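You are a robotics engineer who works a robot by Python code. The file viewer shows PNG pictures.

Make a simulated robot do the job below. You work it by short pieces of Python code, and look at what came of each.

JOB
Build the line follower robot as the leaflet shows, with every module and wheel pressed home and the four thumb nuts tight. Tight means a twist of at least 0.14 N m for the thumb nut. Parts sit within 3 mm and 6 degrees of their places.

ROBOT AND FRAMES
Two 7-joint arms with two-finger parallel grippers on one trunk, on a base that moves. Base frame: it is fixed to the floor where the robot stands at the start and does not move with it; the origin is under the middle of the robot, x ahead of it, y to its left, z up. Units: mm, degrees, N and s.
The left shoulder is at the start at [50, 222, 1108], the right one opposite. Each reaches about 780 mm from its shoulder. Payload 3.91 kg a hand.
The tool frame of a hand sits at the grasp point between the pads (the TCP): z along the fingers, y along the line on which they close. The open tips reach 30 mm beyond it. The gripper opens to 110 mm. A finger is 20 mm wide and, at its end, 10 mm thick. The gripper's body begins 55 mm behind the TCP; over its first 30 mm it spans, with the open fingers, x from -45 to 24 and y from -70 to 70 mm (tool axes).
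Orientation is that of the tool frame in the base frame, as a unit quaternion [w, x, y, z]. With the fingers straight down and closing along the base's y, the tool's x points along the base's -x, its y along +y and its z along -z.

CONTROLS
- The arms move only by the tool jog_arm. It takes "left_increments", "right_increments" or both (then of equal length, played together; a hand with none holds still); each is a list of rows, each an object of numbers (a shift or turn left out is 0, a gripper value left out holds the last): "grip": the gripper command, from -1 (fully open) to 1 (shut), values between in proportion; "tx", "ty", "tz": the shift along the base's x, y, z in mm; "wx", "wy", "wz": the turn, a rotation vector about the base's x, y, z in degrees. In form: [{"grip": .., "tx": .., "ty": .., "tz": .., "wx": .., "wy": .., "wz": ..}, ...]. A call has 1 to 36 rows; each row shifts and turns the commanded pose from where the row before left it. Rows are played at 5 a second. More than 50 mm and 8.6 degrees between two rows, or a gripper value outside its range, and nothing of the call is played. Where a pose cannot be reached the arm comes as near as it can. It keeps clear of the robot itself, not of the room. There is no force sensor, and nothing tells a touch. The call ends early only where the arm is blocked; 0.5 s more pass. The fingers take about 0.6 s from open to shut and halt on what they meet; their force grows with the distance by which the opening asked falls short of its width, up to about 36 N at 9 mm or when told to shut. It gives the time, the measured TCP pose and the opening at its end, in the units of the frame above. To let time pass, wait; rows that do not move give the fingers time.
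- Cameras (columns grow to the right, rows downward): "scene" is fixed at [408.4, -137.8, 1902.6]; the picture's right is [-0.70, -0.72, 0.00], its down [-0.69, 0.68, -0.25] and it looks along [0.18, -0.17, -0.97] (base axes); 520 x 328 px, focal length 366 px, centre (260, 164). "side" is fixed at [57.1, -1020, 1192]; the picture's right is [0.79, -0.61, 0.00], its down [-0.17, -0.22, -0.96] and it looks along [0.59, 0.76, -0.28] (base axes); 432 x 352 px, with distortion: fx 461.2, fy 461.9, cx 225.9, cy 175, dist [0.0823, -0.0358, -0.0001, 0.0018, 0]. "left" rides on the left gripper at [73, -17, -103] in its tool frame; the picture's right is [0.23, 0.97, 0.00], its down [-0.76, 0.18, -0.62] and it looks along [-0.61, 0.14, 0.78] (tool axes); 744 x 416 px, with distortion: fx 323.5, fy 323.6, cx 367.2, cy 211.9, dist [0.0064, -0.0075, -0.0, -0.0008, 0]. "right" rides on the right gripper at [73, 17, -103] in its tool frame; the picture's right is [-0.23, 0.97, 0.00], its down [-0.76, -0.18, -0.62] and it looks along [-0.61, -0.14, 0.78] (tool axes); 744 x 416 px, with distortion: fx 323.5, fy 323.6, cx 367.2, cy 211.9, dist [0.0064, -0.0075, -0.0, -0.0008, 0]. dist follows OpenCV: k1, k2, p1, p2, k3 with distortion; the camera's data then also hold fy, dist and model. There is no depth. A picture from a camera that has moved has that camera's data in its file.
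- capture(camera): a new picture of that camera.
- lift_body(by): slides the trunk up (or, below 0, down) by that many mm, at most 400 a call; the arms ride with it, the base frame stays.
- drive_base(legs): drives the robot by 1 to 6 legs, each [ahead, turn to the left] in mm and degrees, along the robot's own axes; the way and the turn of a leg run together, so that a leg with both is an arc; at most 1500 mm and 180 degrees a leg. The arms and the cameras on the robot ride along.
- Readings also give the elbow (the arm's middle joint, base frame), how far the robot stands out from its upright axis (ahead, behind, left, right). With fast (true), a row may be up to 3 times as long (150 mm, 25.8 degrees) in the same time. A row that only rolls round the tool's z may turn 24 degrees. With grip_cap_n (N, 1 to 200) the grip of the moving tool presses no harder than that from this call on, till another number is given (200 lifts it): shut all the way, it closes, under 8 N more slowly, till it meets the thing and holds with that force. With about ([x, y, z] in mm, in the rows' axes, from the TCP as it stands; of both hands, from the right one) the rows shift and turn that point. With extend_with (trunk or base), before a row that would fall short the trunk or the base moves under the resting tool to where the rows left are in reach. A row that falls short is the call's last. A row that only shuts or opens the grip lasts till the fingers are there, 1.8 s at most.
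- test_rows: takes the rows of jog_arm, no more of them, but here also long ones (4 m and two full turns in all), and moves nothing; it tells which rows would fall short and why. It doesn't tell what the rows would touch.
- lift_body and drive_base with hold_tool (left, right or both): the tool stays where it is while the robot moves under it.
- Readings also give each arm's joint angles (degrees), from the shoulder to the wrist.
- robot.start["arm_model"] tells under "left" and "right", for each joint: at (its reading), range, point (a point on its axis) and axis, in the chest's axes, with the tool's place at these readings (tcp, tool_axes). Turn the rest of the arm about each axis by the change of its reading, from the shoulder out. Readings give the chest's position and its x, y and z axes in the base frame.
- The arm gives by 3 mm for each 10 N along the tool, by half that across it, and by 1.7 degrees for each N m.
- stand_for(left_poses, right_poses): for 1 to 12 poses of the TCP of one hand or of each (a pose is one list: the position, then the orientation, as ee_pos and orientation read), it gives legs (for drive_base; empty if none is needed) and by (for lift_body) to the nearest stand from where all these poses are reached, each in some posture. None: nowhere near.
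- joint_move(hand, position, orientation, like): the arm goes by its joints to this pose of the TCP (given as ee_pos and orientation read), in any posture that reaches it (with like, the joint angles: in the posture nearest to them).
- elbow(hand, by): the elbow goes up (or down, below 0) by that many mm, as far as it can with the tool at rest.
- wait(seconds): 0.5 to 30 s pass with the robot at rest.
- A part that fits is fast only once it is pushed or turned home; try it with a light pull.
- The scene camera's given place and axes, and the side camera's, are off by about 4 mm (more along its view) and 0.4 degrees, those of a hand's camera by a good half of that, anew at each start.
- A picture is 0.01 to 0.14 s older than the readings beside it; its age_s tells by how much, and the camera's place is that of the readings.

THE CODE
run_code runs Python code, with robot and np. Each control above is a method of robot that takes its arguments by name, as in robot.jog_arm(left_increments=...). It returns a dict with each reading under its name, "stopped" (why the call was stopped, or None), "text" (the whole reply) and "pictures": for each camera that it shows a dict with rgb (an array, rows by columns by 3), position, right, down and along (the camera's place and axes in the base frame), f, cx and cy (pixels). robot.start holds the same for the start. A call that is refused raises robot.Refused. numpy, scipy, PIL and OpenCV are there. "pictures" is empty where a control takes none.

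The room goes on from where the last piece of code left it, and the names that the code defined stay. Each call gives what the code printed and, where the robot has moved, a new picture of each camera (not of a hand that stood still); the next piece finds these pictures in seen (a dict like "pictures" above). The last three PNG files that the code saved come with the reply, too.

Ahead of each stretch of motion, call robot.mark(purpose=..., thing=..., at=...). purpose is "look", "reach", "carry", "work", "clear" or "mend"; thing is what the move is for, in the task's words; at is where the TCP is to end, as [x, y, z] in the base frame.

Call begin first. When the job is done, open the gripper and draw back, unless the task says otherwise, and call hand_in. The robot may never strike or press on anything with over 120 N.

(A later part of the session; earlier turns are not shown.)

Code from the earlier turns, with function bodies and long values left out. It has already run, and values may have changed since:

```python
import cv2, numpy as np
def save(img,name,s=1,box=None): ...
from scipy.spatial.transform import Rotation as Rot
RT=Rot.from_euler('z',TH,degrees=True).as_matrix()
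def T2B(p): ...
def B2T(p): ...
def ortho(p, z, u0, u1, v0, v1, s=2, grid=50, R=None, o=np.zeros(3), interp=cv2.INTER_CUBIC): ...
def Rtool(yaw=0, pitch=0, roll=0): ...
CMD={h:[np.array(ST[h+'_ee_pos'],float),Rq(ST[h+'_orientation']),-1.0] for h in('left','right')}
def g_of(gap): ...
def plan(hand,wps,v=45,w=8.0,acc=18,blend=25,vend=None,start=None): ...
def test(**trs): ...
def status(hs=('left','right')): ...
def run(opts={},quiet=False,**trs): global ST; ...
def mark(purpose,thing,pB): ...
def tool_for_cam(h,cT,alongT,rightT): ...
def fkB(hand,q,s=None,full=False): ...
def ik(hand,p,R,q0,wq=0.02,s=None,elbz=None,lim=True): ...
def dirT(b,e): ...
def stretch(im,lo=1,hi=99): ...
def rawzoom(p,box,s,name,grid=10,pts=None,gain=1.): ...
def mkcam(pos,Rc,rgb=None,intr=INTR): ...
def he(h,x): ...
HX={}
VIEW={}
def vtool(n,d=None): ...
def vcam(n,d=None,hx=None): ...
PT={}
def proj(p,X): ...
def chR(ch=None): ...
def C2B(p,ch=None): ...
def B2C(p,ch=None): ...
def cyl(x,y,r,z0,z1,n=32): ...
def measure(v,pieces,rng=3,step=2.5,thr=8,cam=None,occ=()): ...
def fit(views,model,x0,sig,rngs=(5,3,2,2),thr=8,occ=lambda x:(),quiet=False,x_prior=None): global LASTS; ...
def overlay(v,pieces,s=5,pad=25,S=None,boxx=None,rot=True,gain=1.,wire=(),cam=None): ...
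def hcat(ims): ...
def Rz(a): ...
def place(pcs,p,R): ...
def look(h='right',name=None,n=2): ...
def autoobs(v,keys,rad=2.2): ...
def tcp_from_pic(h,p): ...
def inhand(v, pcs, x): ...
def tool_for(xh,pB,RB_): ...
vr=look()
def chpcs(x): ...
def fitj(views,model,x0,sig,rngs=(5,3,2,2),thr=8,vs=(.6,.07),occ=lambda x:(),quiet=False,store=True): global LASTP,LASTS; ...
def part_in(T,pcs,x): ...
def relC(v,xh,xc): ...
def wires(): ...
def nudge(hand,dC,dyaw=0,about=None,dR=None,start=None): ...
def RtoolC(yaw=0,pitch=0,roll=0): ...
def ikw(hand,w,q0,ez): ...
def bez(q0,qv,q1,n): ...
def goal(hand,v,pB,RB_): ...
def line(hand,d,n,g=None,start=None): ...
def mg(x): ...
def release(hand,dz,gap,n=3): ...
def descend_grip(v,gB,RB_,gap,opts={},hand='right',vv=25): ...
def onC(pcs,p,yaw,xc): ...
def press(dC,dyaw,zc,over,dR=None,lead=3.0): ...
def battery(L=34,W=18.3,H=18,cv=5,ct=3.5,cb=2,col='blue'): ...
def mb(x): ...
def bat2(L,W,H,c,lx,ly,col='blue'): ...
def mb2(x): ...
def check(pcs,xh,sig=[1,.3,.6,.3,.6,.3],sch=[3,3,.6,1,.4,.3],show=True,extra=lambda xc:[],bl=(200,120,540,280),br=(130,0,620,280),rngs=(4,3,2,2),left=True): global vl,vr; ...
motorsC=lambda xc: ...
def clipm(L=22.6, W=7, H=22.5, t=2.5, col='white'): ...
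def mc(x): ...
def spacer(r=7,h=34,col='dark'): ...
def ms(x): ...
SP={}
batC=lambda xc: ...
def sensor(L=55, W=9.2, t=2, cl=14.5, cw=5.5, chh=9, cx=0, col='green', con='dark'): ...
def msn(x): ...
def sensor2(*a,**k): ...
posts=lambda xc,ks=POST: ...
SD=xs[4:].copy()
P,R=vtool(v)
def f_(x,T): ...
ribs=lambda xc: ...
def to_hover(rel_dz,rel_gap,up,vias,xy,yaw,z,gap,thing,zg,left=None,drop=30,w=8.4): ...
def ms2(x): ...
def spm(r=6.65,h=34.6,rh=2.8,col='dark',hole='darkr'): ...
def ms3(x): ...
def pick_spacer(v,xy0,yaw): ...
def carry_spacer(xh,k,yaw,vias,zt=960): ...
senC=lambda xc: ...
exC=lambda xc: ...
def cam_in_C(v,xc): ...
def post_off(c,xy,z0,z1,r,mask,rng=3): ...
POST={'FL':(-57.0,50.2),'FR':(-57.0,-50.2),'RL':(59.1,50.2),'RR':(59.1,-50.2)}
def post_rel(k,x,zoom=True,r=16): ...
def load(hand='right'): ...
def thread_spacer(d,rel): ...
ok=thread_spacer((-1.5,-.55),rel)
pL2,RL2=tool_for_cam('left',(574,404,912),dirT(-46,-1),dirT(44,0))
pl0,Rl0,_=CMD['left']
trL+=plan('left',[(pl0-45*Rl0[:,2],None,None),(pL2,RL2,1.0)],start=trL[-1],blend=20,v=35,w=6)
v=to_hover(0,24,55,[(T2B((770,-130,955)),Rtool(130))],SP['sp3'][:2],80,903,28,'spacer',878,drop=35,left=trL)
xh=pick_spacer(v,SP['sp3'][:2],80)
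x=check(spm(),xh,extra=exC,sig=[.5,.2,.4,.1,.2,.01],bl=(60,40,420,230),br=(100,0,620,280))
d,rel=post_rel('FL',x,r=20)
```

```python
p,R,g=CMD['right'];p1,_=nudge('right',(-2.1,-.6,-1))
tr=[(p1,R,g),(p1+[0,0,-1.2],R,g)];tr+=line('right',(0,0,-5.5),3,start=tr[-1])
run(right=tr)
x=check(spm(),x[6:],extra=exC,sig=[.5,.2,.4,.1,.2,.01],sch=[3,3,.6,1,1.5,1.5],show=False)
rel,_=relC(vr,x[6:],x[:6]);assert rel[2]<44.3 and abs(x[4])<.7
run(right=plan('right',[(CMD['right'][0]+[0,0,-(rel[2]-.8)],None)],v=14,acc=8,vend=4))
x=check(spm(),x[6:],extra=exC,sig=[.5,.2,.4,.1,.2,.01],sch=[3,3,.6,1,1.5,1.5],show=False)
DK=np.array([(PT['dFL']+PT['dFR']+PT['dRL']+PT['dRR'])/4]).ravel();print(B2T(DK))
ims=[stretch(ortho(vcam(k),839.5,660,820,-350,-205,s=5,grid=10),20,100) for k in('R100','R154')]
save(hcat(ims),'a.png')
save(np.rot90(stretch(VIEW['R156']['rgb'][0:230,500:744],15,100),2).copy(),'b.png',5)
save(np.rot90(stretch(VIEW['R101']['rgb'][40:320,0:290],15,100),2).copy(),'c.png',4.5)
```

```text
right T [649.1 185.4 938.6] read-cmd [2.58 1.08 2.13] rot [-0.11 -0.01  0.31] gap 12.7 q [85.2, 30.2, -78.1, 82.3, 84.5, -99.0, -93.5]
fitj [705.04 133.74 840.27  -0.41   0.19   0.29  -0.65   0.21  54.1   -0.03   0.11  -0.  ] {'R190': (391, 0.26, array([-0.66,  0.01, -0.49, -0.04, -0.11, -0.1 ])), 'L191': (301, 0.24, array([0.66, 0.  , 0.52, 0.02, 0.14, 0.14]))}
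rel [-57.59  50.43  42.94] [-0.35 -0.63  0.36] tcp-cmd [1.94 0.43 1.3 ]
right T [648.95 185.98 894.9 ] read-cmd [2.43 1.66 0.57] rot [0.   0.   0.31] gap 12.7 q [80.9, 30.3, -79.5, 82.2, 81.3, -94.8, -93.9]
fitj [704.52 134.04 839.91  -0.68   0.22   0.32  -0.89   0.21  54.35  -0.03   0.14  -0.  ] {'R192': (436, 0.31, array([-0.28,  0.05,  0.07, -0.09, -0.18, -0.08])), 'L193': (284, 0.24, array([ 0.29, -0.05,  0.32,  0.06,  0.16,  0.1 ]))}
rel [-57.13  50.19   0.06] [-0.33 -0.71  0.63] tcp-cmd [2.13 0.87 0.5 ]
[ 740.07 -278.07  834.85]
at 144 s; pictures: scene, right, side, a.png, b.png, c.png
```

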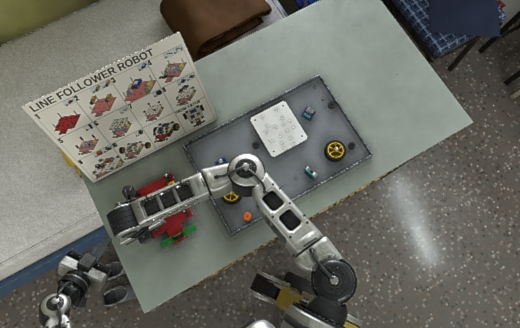

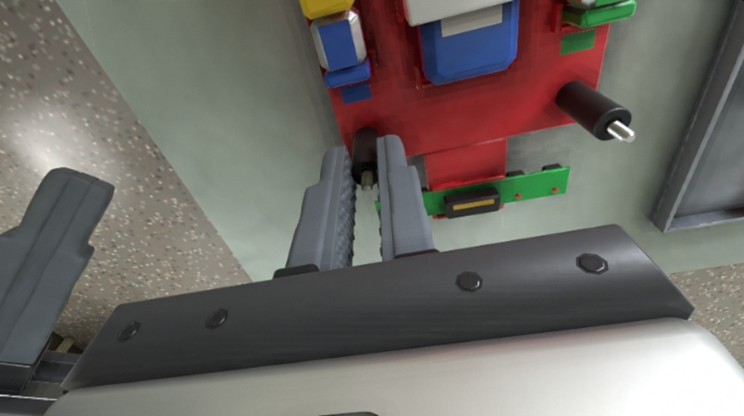

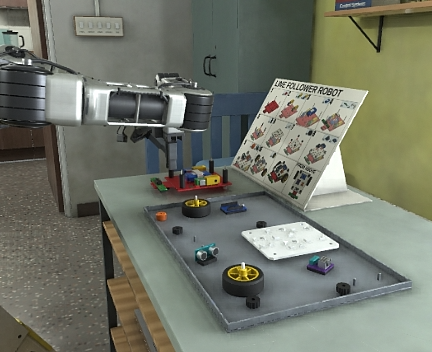

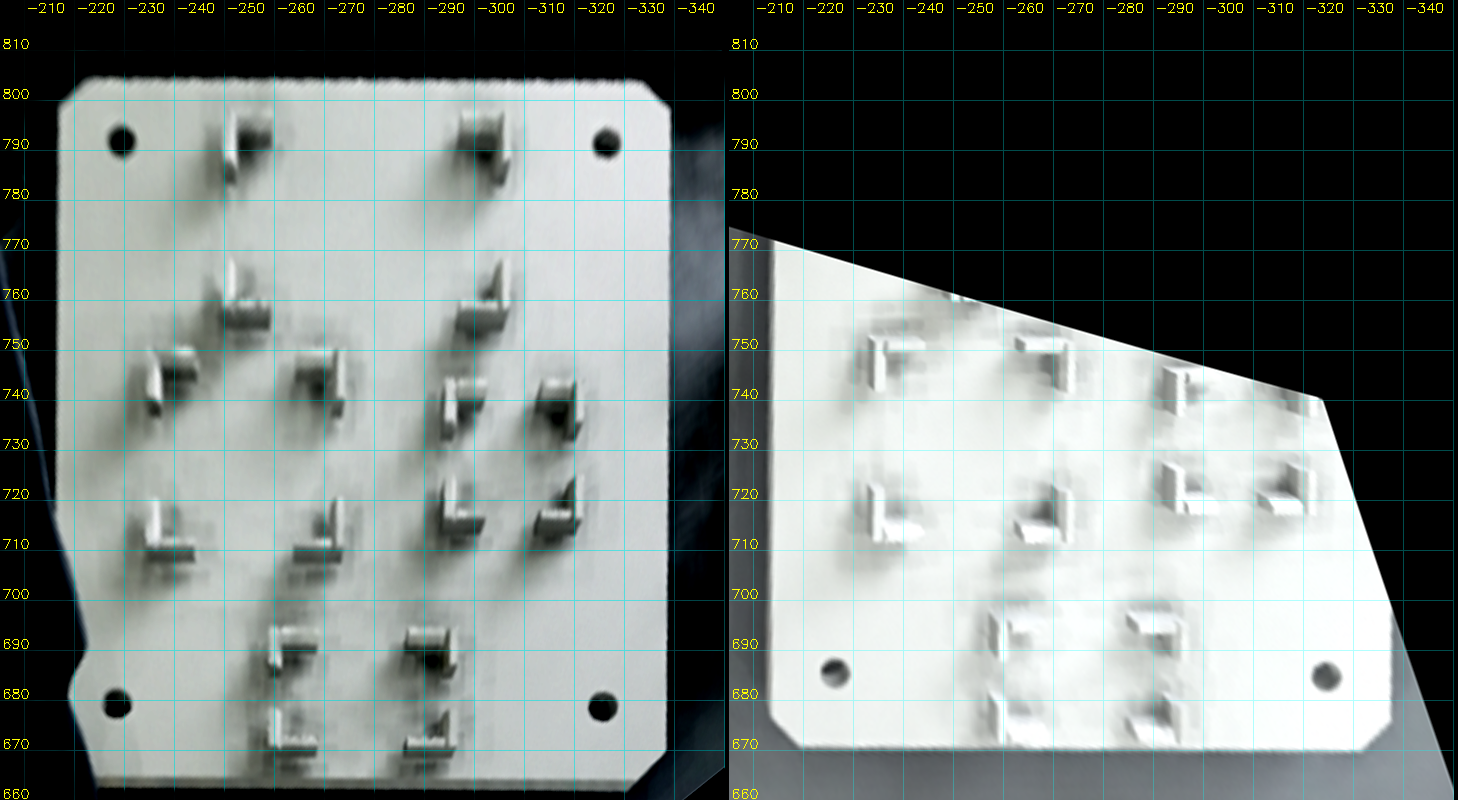

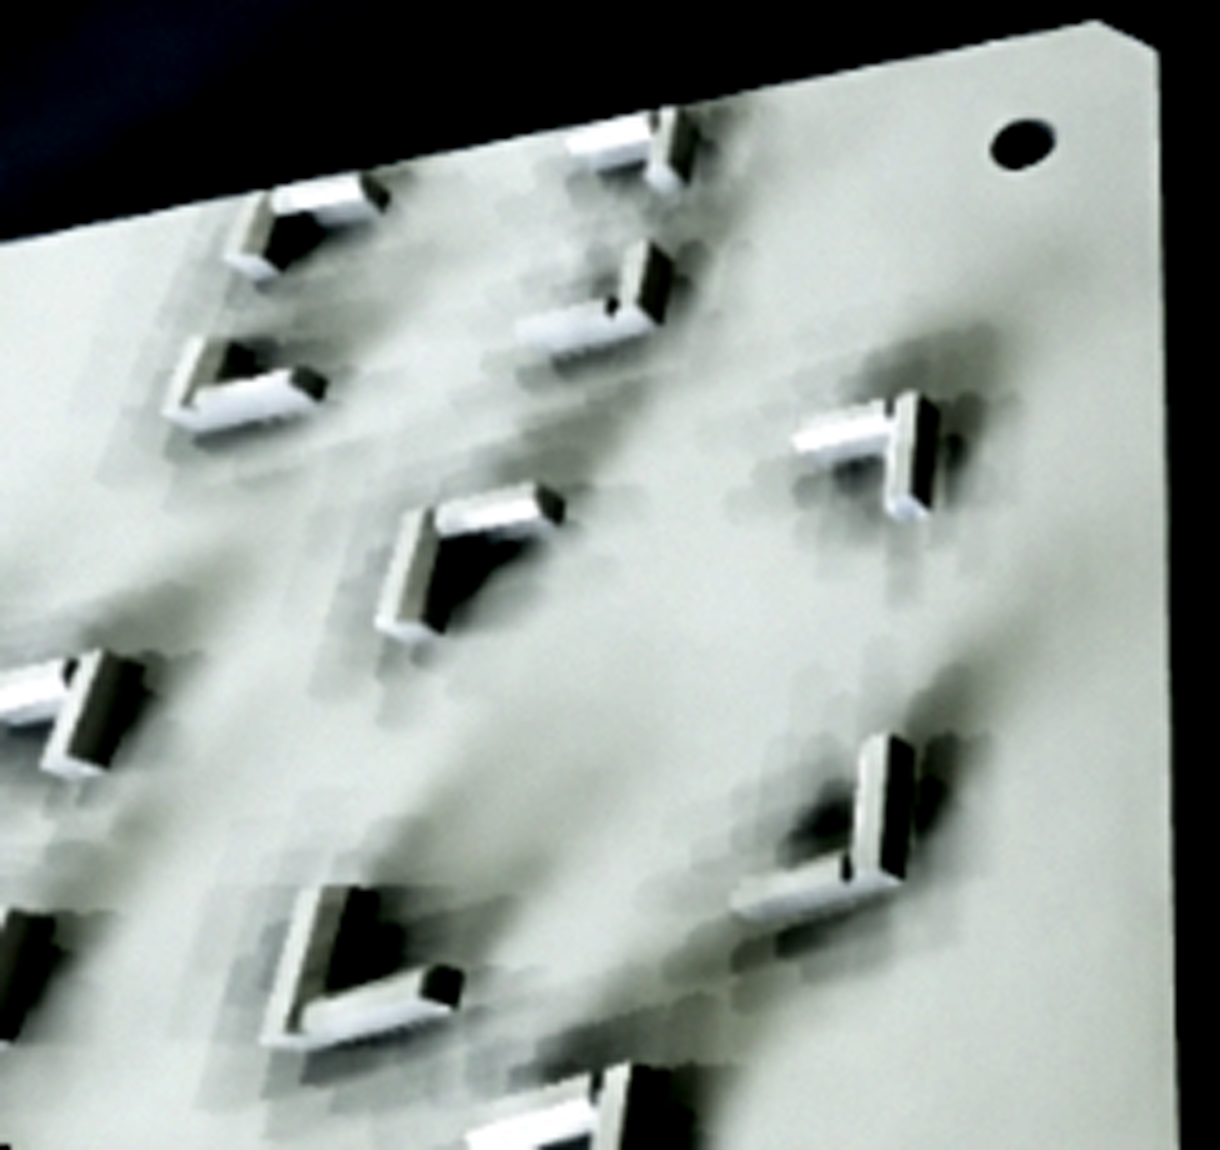

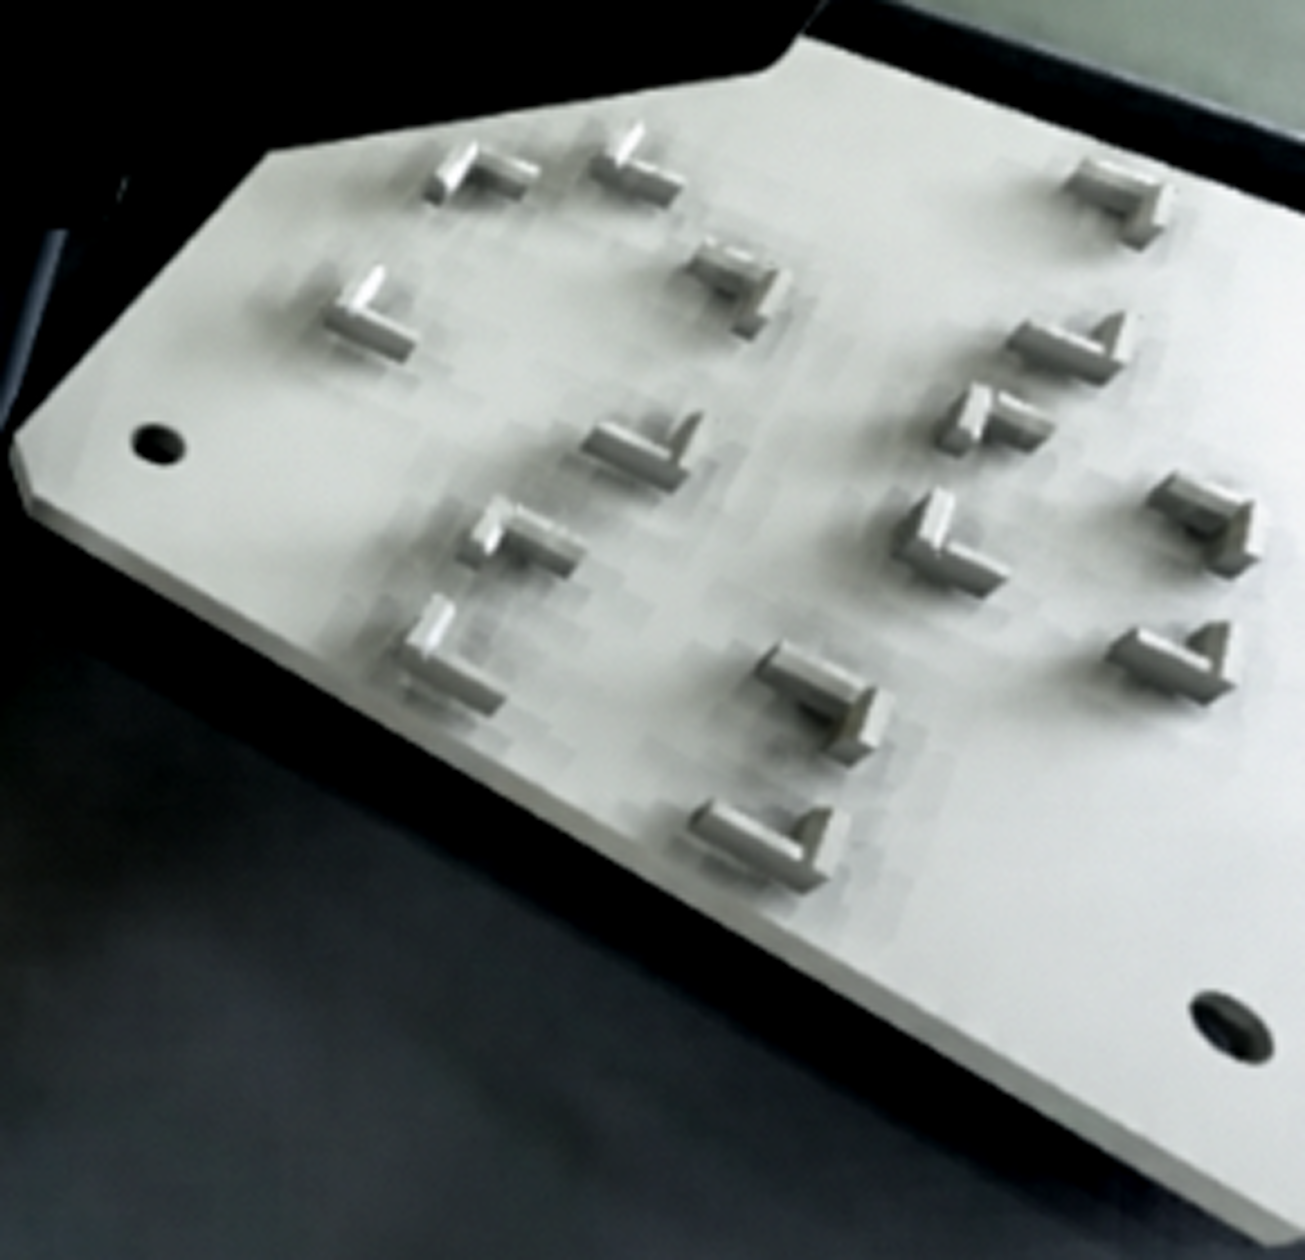

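```python
CH=np.array([704.6,133.9,840.2,-0.55])
def deck(L0=-73.6,L1=71.4,W=62.8,t=3.2,c=6,hx=58.1,hy=50.2,hr=2.8,col='white',hole='dark'):
    # own frame: origin at the middle of the four holes, on the top face
    P=[(L0,-W+c),(L0+c,-W),(L1-c,-W),(L1,-W+c),(L1,W-c),(L1-c,W),(L0+c,W),(L0,W-c)]
    return [(np.array([(a,b,z) for a,b in P for z in(0,-t)]),col)]+[(cyl(sx*hx,sy*hy,hr,0,0,16),hole) for sx in(-1,1) for sy in(-1,1)]
def md(x): return place(deck(*x[4:]),T2B(x[:3]),RT@Rz(x[3]))
vv=['R100','R101','R154','R156','R144','R166','R1','R120']
for k in vv: VIEW[k]['d0']=VIEW[k]['d'].copy()
xd=fitj(vv,lambda x,T:md(x),[740,-278,835,-.5,-73.6,71.4,62.8,3.2,6,58.1,50.2,2.8],[3,3,1,2,2,2,2,1,2,.5,.5,.4],thr=12)
DD=xd[4:].copy()
c=mkcam(*he('right',HX['right']))
for sx in(-1,1):
    for sy in(-1,1): print(sx,sy,'yaw180',proj(c,(sx*58.1-1.5,-sy*50.2,30.3)),'yaw0',proj(c,(-sx*58.1+1.5,sy*50.2,30.3)))
def orthoD(k,z,x0=-76,x1=74,y0=-66,y1=66,s=6,xd=None): return ortho(vcam(k),z,x0,x1,y0,y1,s=s,grid=10,R=RT@Rz(xd[3]),o=T2B(xd[:3]))
save(hcat([stretch(orthoD(k,3.2,xd=xd),25,100) for k in('R101','R156')]),'a.png')
save(hcat([stretch(orthoD(k,3.2,xd=xd),25,100) for k in('R144','R166')]),'b.png')
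```

```text
fitj [ 740.11 -278.31  835.35   -0.41  -73.13   71.18   63.11    3.88    6.23   57.94   50.02    2.91] {'R100': (323, 0.06, array([ 0.6 ,  0.26,  1.23,  0.05, -0.02, -0.04])), 'R101': (216, 0.06, array([-0.39, -0.26, -0.04,  0.03, -0.05, -0.09])), 'R154': (223, 0.11, array([-0.08,  0.32, -0.33,  0.  ,  0.03,  0.05])), 'R156': (191, 0.08, array([ 0.22,  1.21,  0.04, -0.02,  0.05,  0.09])), 'R144': (222, 0.05, array([ 0.14,  0.2 , -0.56, -0.02, -0.01, -0.04])), 'R166': (163, 0.06, array([-0.14, -0.87, -0.15, -0.01, -0.01, -0.01])), 'R1': (181, 0.11, array([-0.52, -0.53, -0.05, -0.02,  0.03, -0.02])), 'R120': (73, 0.08, array([ 0.18, -0.15,  0.06, -0.  , -0.01,  0.  ]))}
-1 -1 yaw180 [478.76 233.77] yaw0 [198.12  51.14]
-1 1 yaw180 [307.5 262.5] yaw0 [470.43 -25.36]
1 -1 yaw180 [470.8  -14.65] yaw0 [305.77 259.14]
1 1 yaw180 [202.44  59.5 ] yaw0 [478.64 229.84]
at 144 s; pictures: a.png, b.png
```

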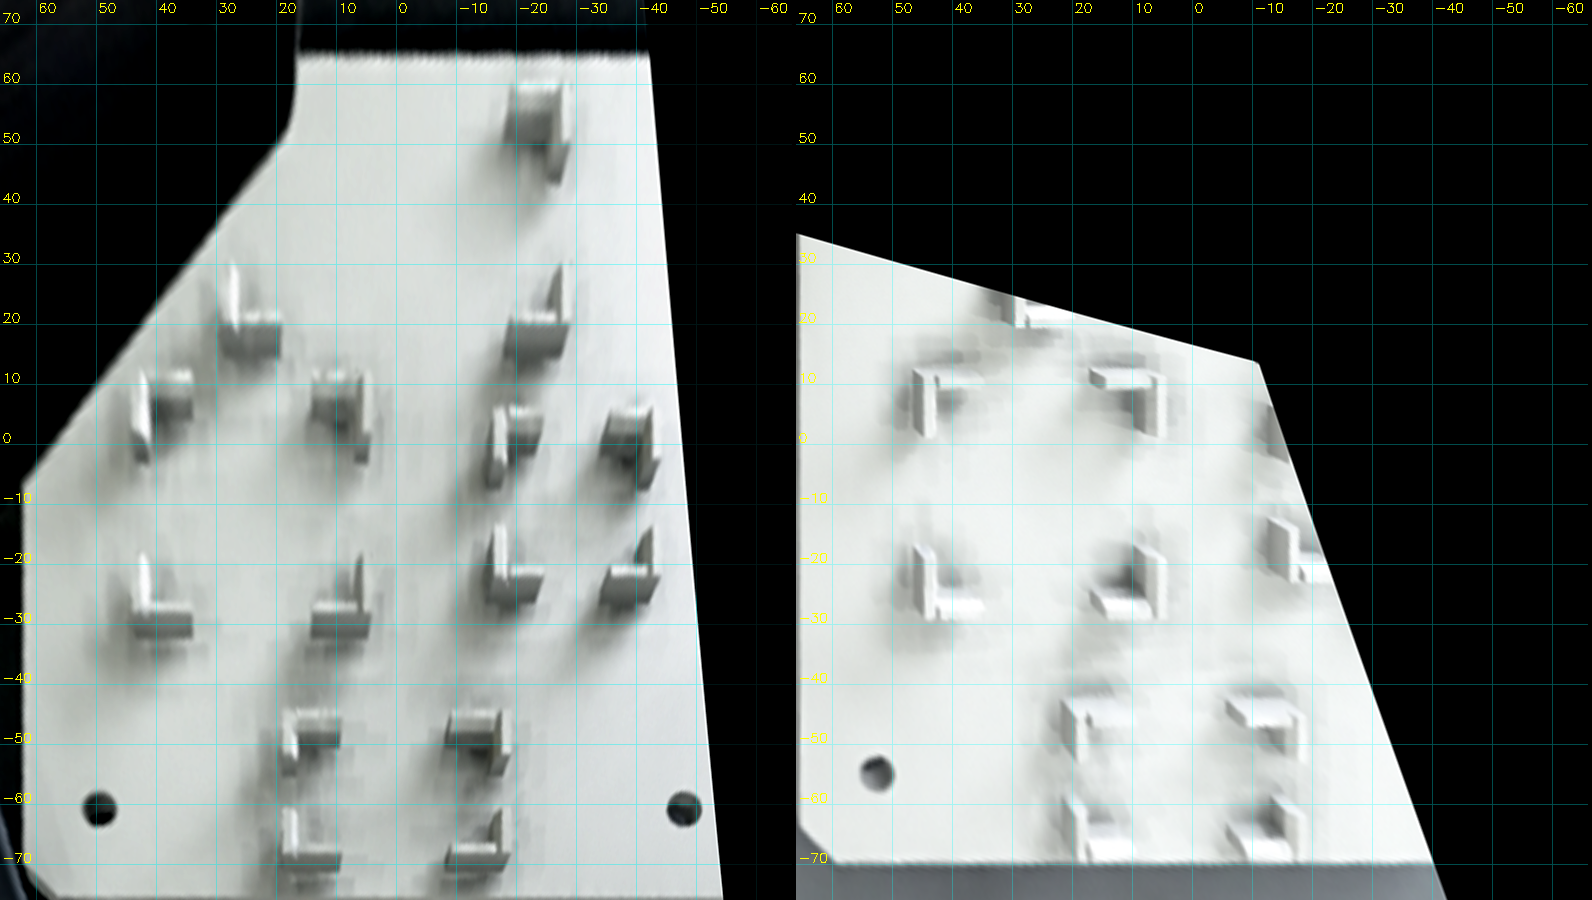

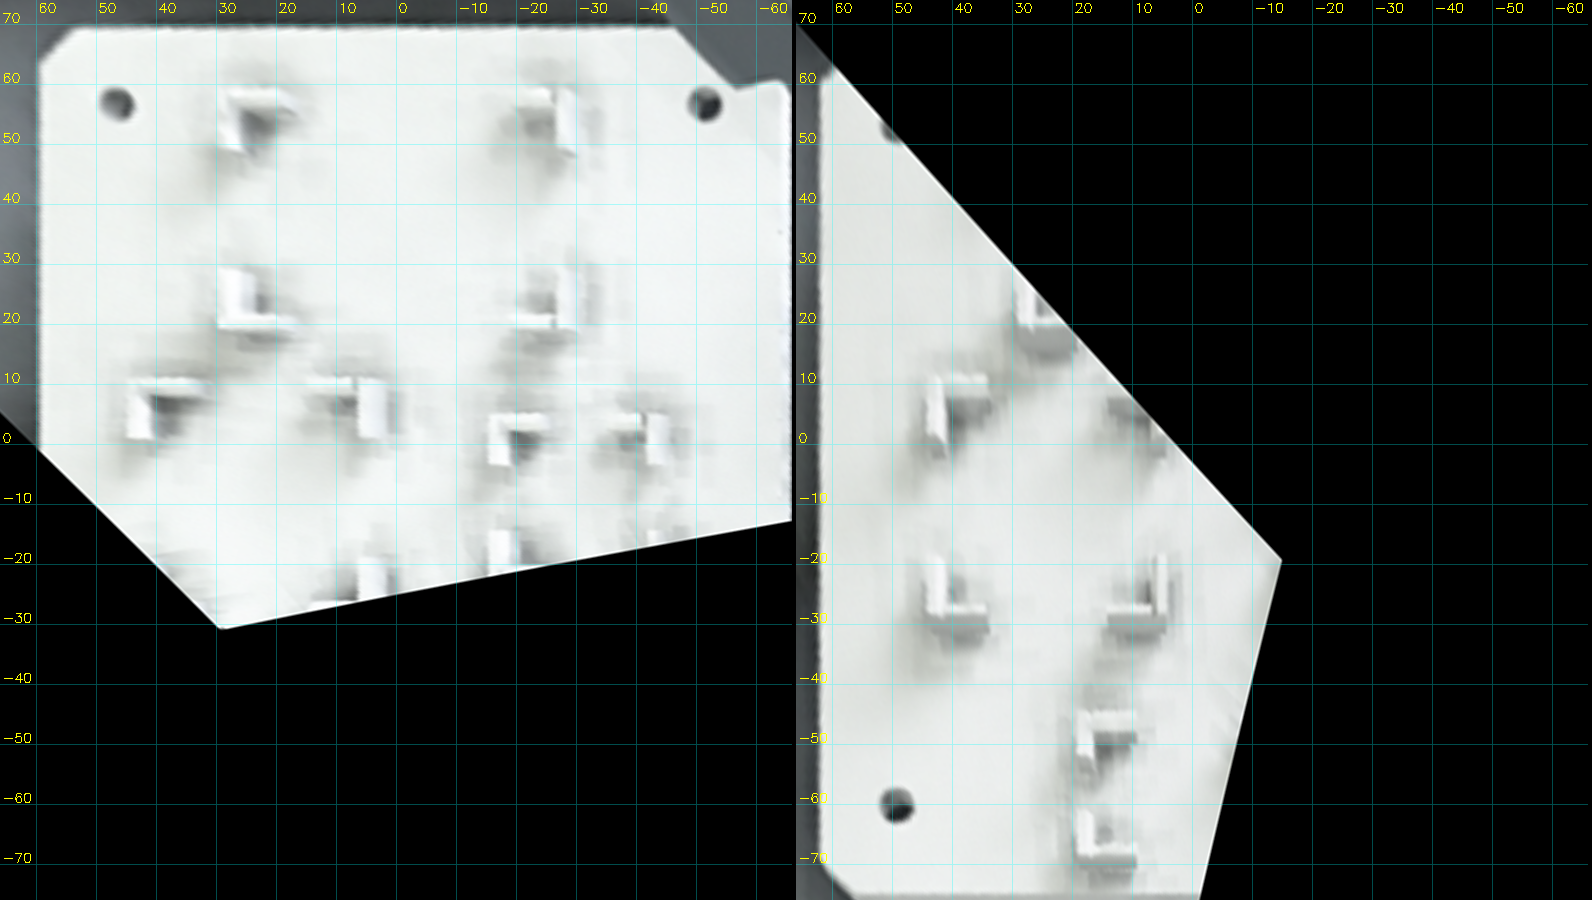

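```python
gD=np.array([2,.4,0]);gT=xd[:3]+Rz(xd[3])@gD;yaw=180+xd[3]
v=to_hover(0,24,50,[(T2B((700,-50,945)),Rtool(yaw),g_of(70))],gT[:2],yaw,888,100,'deck',865.6,drop=30)
xd2=fitj([v],lambda x,T:md(np.r_[x,DD]),xd[:4],[2,2,.25,1],thr=12)
save(overlay(v,LASTP[v],s=2.4,pad=10,S=LASTS[v]),'a.png')
save(stretch(orthoD(v,3.8,xd=xd2,s=8),25,100),'b.png')
```

```text
every row is in reach 17
right T [ 743.91 -278.01  888.2 ] read-cmd [ 1.79 -0.09  0.2 ] rot [ 0.03 -0.23  0.29] gap 100.2 q [67.5, 96.1, -75.2, 88.2, 92.5, -82.4, -152.4]
fitj [ 740.39 -278.76  835.39   -0.43] {'R194': (266, 0.09, array([-0.01,  0.05, -0.24,  0.03,  0.08,  0.  ]))}
at 148 s; pictures: scene, right, side, a.png, b.png
```

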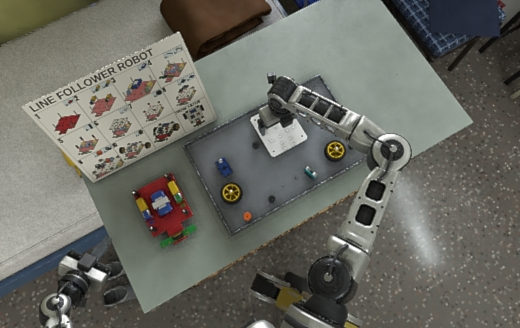

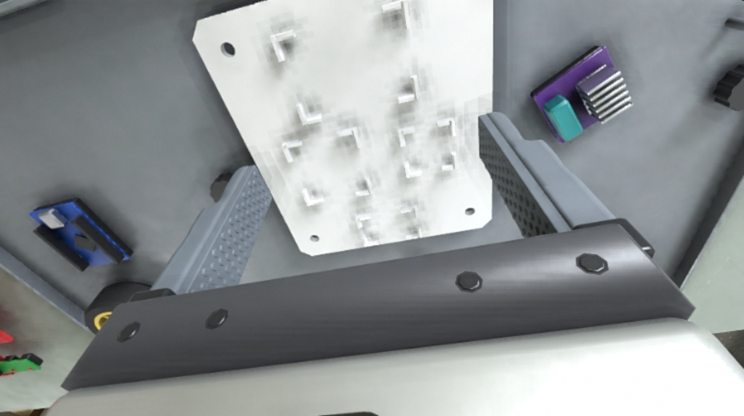

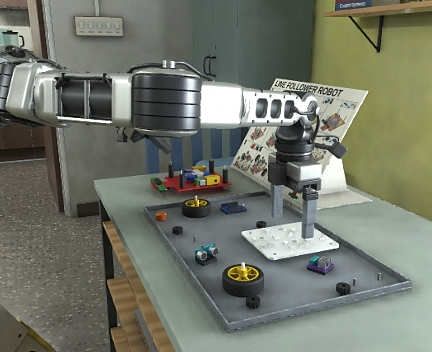

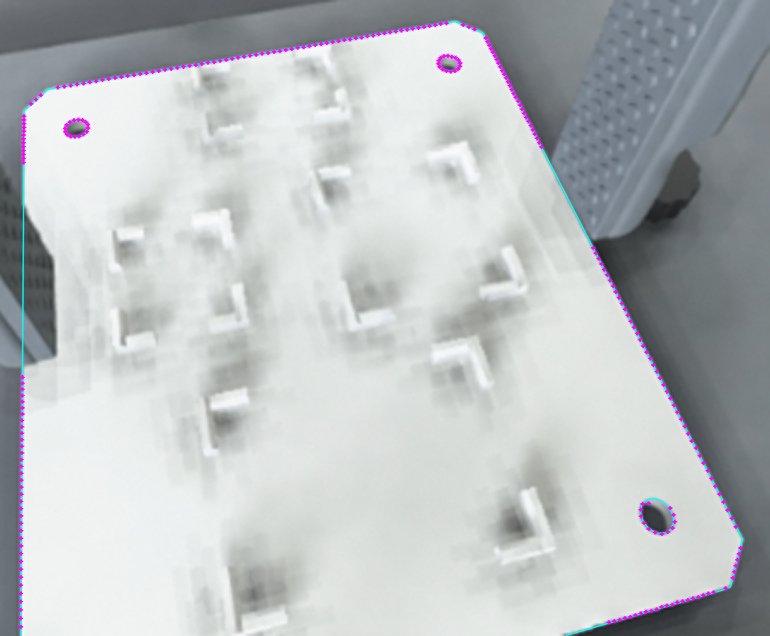

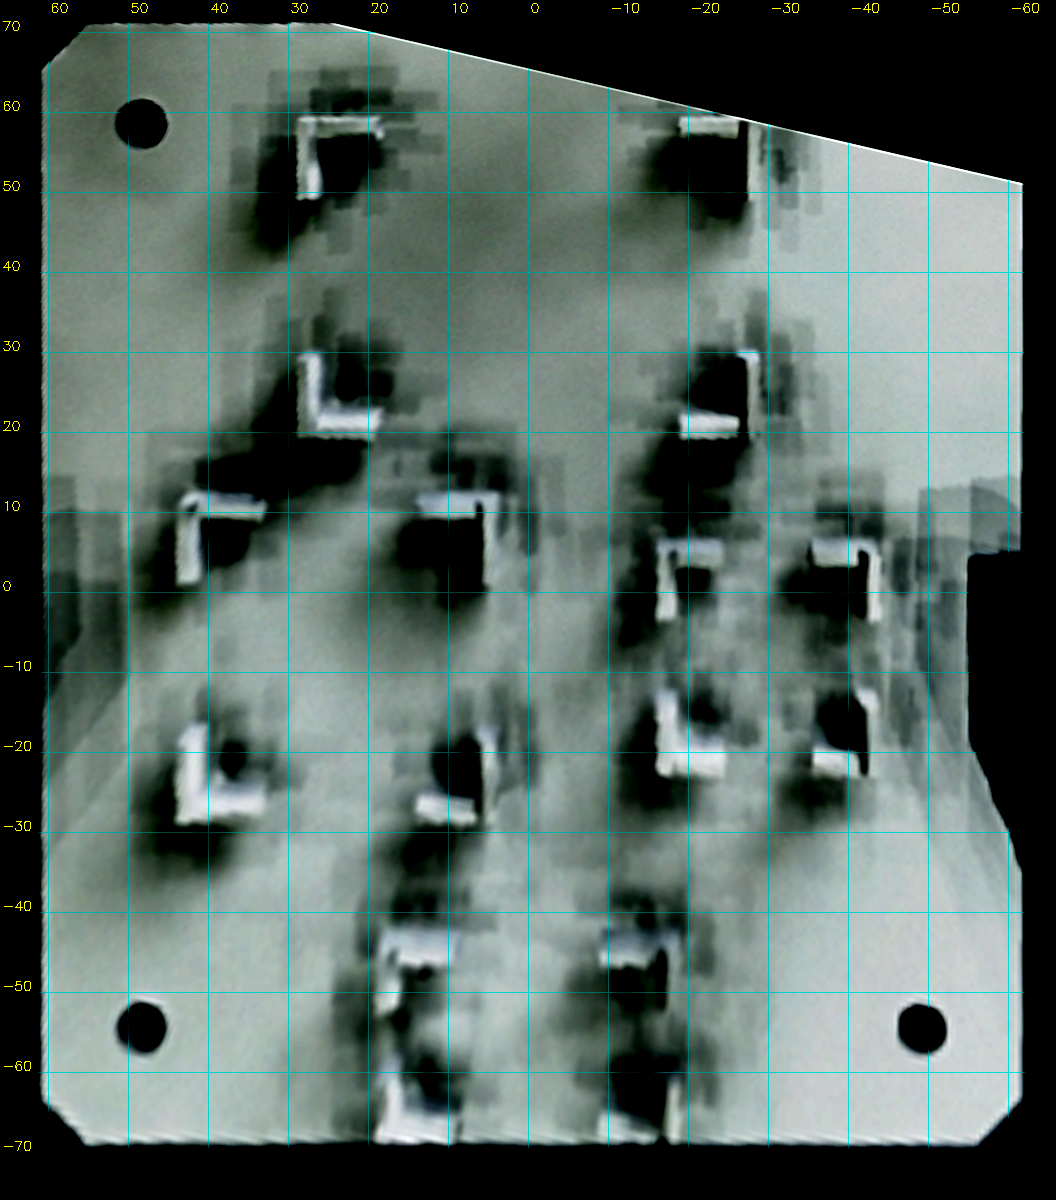

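```python
import inspect
print(status())
```

```text
left T [662.76 312.22 903.1 ] read-cmd [ 0.63 -0.15 -0.93] rot [ 0.03 -0.09  0.07] gap 0.0 q [96.6, 6.9, -126.9, 52.0, -5.1, 40.8, 87.0]
right T [ 743.91 -278.01  888.2 ] read-cmd [ 1.79 -0.09  0.2 ] rot [ 0.03 -0.23  0.29] gap 100.2 q [67.5, 96.1, -75.2, 88.2, 92.5, -82.4, -152.4]
None
at 148 s; pictures: none, as the robot has not moved
```

```python
print(VIEW['R194'].keys())
vl=look('left')
save(rawzoom('R194',(0,0,744,416),2) if False else VIEW['R194']['rgb'] if 'rgb' in VIEW['R194'] else vcam('R194')['rgb'],'a.png')
save(vcam(vl)['rgb'],'b.png')
save(orthoD('R194',2,xd=xd2),'c.png')
```

```text
(hand, wps, v=45, w=8.0, acc=18, blend=25, vend=None, start=None)
dict_keys(['h', 'P', 'R', 'rgb', 'd', 'gap', 'cmd'])
at 148 s; pictures: a.png, b.png, c.png
```

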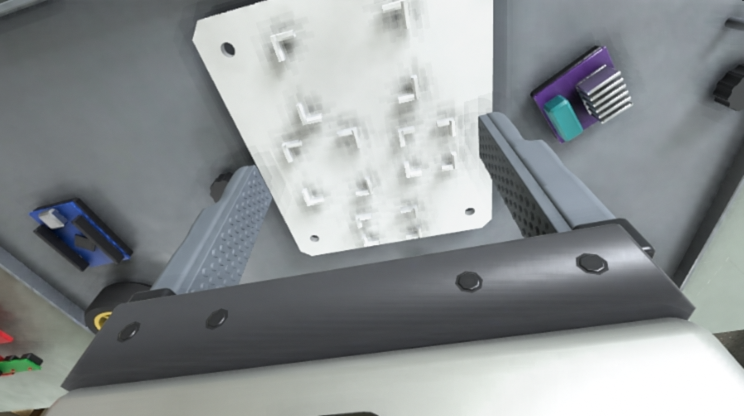

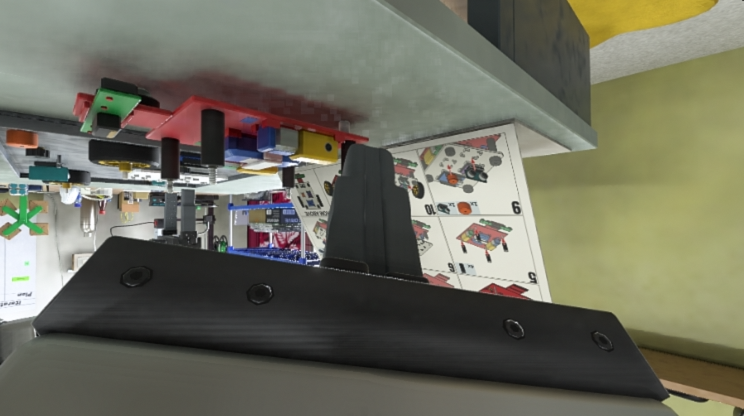

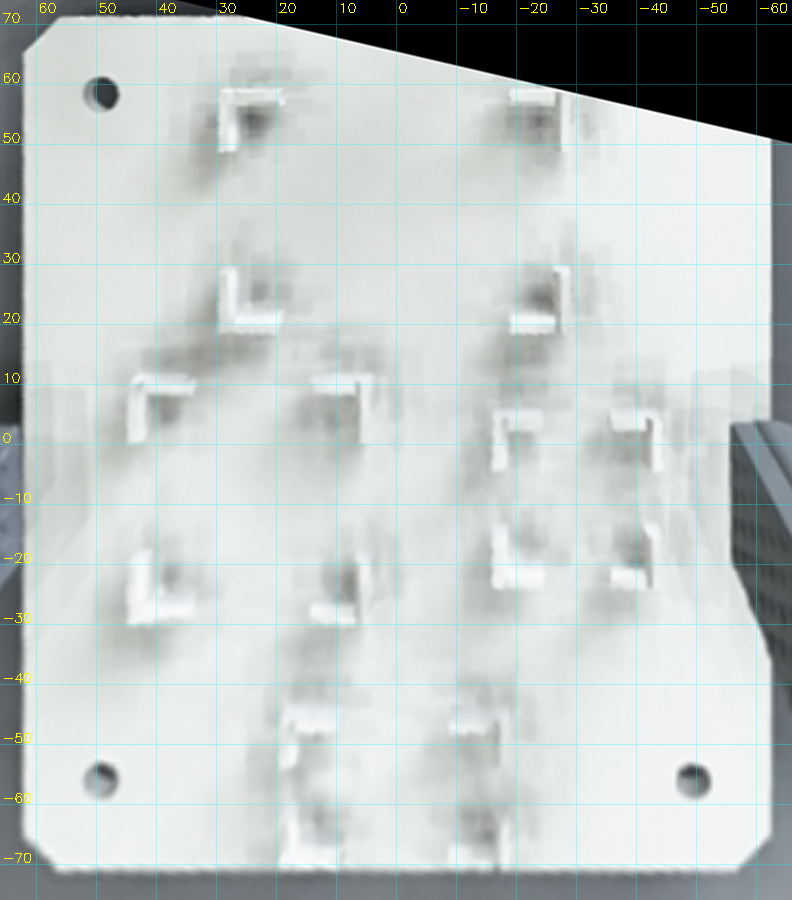

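```python
Rd=RT@Rz(xd2[3]);gB=T2B(xd2[:3])+Rd@np.array([2.5,0.1,30.0])
pg,Rg=goal('right','R194',gB,Rtool(180+xd2[3]))
print(B2T(gB),B2T(pg),B2T(CMD['right'][0]))
mark('reach','deck',gB)
tr=plan('right',[(pg,Rg,g_of(97))],v=12,acc=8)
tr+=[(pg,Rg,g_of(97)),(pg,Rg,1.0)]
print(len(tr),test(right=tr)['text'])
run({'grip_cap_n':200},right=tr)
v=look()
save(VIEW[v]['rgb'],'a.png',2)
print(B2T(vtool(v)[0]))
```

```text
[ 742.9  -278.68  865.39] [ 741.43 -278.49  865.09] [ 742.12 -277.93  888.  ]
5 every row is in reach
right T [ 743.55 -278.21  866.5 ] read-cmd [2.12 0.28 1.41] rot [ 0.19 -0.19 -0.03] gap 87.0 q [65.5, 95.6, -77.4, 87.6, 92.9, -78.1, -152.1]
[ 743.11 -278.32  866.29]
at 150 s; pictures: scene, right, side, a.png
```

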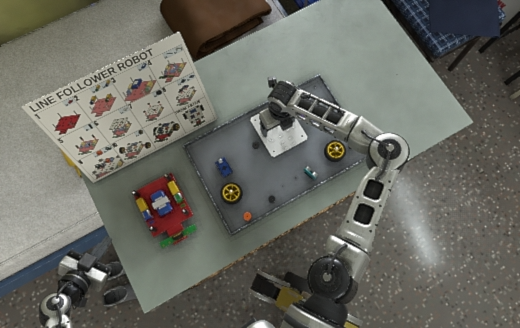

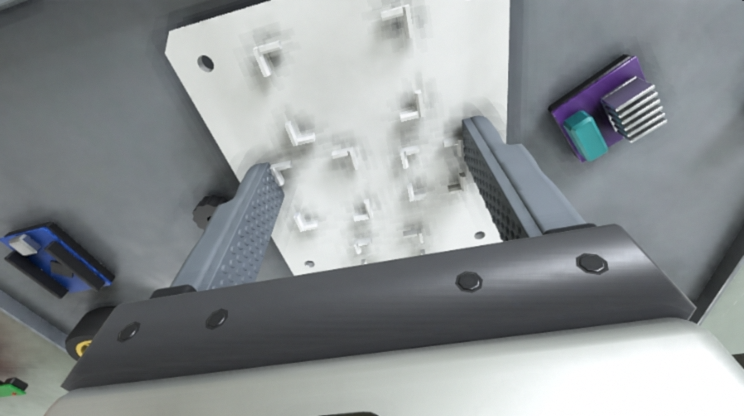

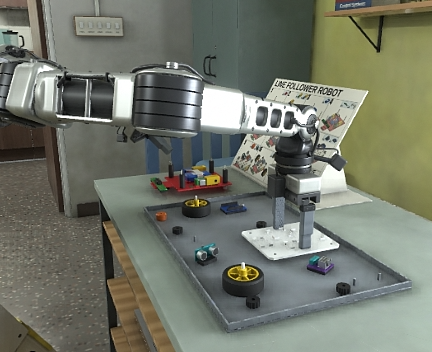

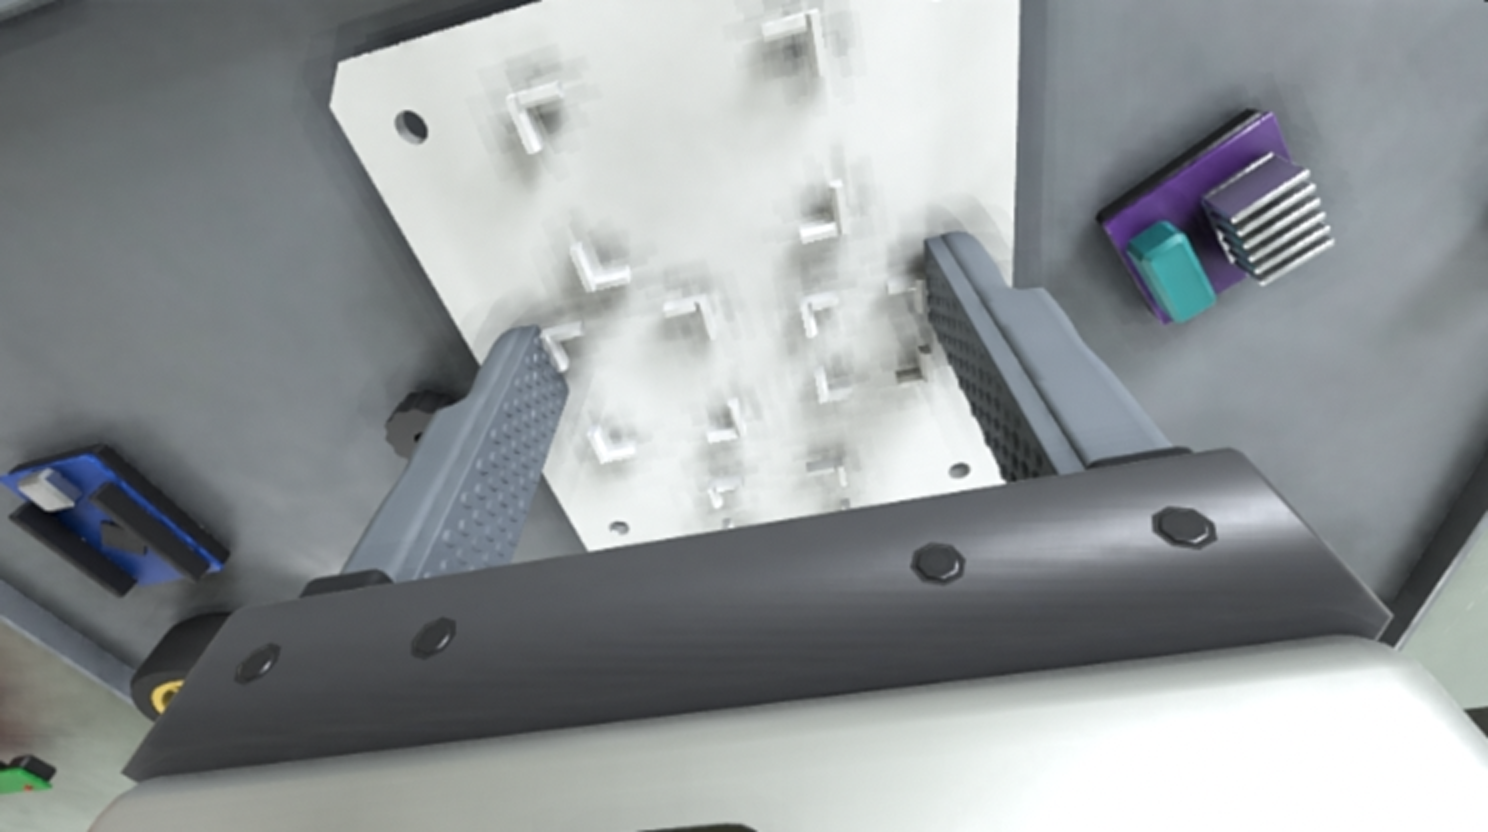

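```python
print(DD)
dk=deck(*DD)
vd0=v
xhd=fit([v],lambda x:inhand(v,dk,x),[-2.7,0.3,30.8,0,0,-.3],[2,1,1,.3,.3,.5],rngs=(5,3,2,2))
save(overlay(v,inhand(v,dk,xhd),s=3,boxx=(140,0,560,290),S=LASTS),'a.png')
P,R=vtool(v);print(B2T(P+R@xhd[:3]))
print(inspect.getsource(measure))
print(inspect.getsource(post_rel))
```

```text
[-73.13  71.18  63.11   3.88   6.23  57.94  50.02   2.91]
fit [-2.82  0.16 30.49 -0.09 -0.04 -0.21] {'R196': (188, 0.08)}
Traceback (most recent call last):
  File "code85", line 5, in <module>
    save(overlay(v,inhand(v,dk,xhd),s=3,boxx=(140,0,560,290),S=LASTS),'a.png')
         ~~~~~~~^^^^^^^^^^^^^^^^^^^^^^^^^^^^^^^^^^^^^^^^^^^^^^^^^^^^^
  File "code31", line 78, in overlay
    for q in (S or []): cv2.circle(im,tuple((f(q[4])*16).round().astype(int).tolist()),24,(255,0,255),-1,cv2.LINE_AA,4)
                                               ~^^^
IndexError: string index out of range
at 150 s; pictures: none, as the robot has not moved
```

```python
save(overlay(v,inhand(v,dk,xhd),s=3,boxx=(140,0,560,290),S=LASTS[v]),'a.png')
P,R=vtool(v);print(B2T(P+R@xhd[:3]))
print(cam_in_C.__doc__, POST)
```

```text
[ 740.36 -278.38  835.79]
None {'FL': (-57.0, 50.2), 'FR': (-57.0, -50.2), 'RL': (59.1, 50.2), 'RR': (59.1, -50.2)}
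at 150 s; pictures: a.png
```

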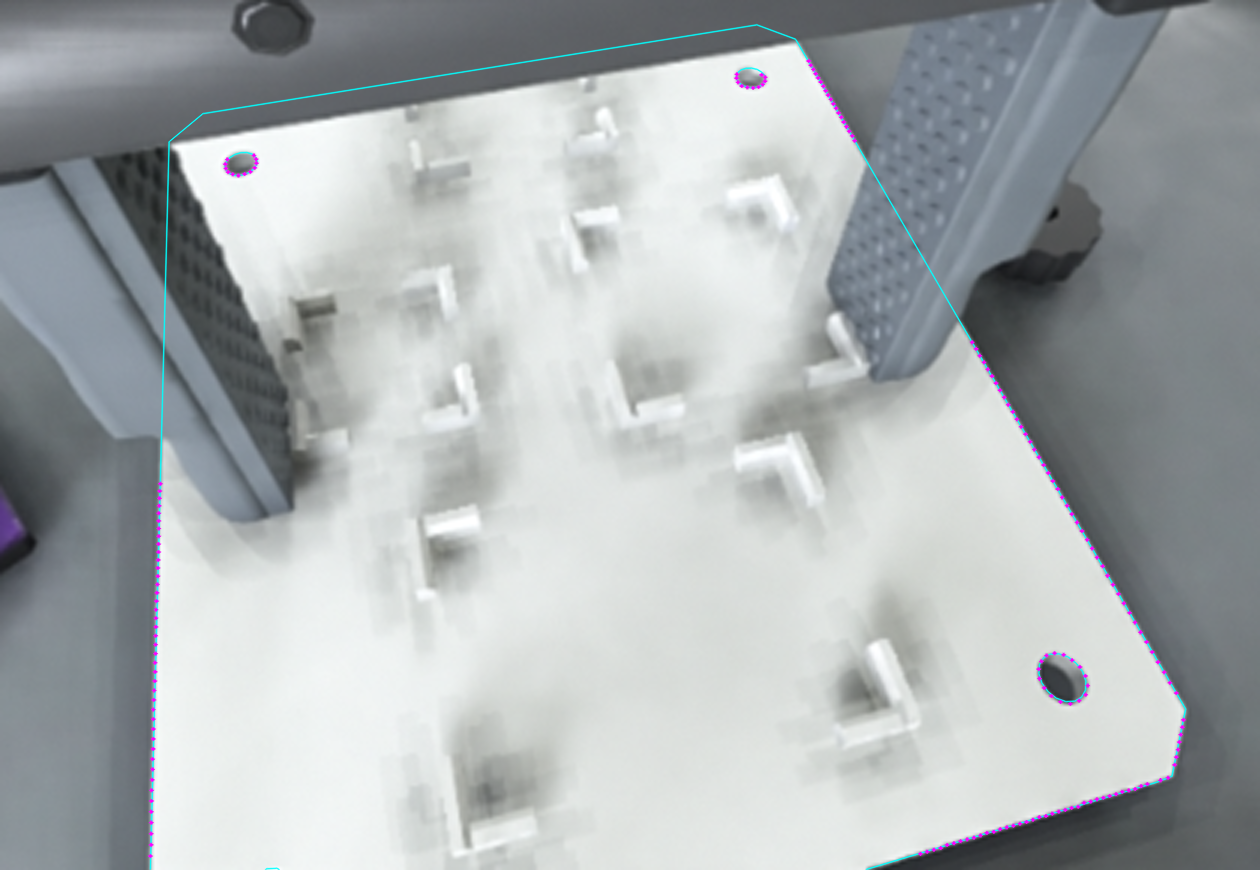

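```python
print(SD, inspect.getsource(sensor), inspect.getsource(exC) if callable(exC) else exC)
pD,RD=tool_for(xhd,C2B((1.05,0,56.5)),chR())
off=T2B((1.8,0.7,-.3))-T2B((0,0,0))
p0,R0,_=CMD['right']
hov=pD-off
trR=plan('right',[(p0+[0,0,75],None,None),(hov+[0,0,28],RD,None),(hov,RD)],v=42,acc=12,blend=30)
# left: pre-grasp in front of the sensor's connector
RLh=RtoolC(0,50);tipL=C2B((-103,0,9.0));gL=tipL-RLh[:,2]*24
preL=gL+chR()@np.array([-28,0,26.])
print(B2T(gL),B2T(preL),B2T(hov))
trL=plan('left',[(preL,RLh,-1.0)],v=30,w=6)
print(len(trR),len(trL));print(test(right=trR,left=trL+[trL[-1]]*(len(trR)-len(trL)))['text'])
print(Rot.from_matrix(RT.T@CMD['left'][1]@np.diag([-1.,1,-1])).as_euler('ZYX',degrees=True))
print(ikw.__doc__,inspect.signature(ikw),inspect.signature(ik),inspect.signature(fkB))
```

```text
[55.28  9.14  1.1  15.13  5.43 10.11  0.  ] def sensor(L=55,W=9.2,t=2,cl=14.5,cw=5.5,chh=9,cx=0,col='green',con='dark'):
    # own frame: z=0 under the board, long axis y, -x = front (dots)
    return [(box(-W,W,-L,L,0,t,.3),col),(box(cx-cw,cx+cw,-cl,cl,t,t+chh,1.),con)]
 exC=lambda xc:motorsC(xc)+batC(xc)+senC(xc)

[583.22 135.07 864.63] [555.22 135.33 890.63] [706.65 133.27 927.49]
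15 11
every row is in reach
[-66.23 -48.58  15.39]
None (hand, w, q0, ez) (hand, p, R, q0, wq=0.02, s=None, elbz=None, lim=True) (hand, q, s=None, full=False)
at 150 s; pictures: scene, side
```

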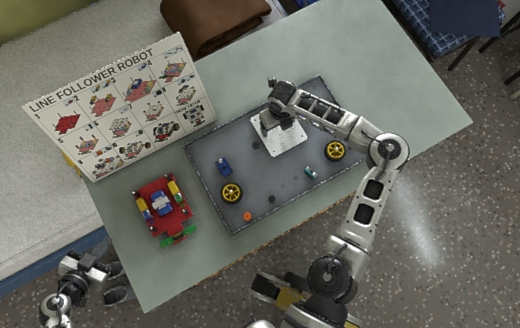

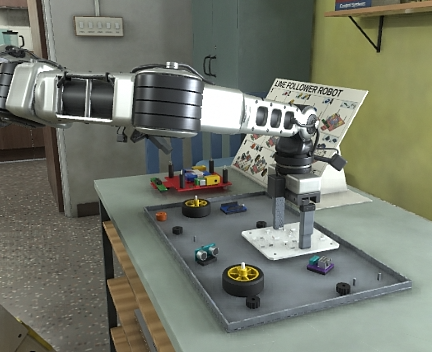

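```python
tipL=C2B((-101,0,11.6));gL=tipL-RLh[:,2]*30
preL=gL+chR()@np.array([-25,0,24.])
trL=plan('left',[(preL,RLh,-1.0)],v=24,w=5.5)
for p,R,g in trL:
    gap=(1-g)/2*110
    pts=np.array([B2C(p+R@np.array([sx*10,sy*(gap/2+t),30])) for sx in(-1,1) for sy in(-1,1) for t in(0,10)])
    print(B2C(p).round(0),round(gap),'min z',pts[:,2].min().round(),'dFL',np.linalg.norm(pts[:,:2]-POST['FL'],axis=1).min().round(),'cam',B2T(p+R@np.array([73,-17,-103.])).round())
n=max(len(trL),len(trR));print(len(trL),len(trR))
t=test(right=trR+[trR[-1]]*(n-len(trR)),left=trL+[trL[-1]]*(n-len(trL)))['text'];print(t)
```

```text
[-50. 169.  63.] 6 min z 35.0 dFL 91.0 cam [564. 390. 911.]
[-60. 151.  62.] 17 min z 33.0 dFL 69.0 cam [546. 364. 910.]
[-71. 133.  62.] 28 min z 32.0 dFL 47.0 cam [528. 337. 908.]
[-81. 116.  61.] 39 min z 31.0 dFL 30.0 cam [512. 309. 907.]
[-91.  98.  60.] 50 min z 30.0 dFL 24.0 cam [496. 281. 906.]
[-102.   80.   59.] 60 min z 29.0 dFL 31.0 cam [482. 252. 906.]
[-112.   62.   58.] 71 min z 29.0 dFL 40.0 cam [468. 223. 905.]
[-123.   45.   57.] 82 min z 28.0 dFL 39.0 cam [456. 194. 905.]
[-133.   27.   56.] 93 min z 28.0 dFL 44.0 cam [445. 164. 905.]
[-144.    9.   55.] 104 min z 28.0 dFL 55.0 cam [435. 135. 905.]
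[-149.    0.   55.] 110 min z 28.0 dFL 63.0 cam [430. 120. 905.]
11 15
every row is in reach
at 150 s; pictures: scene, side
```

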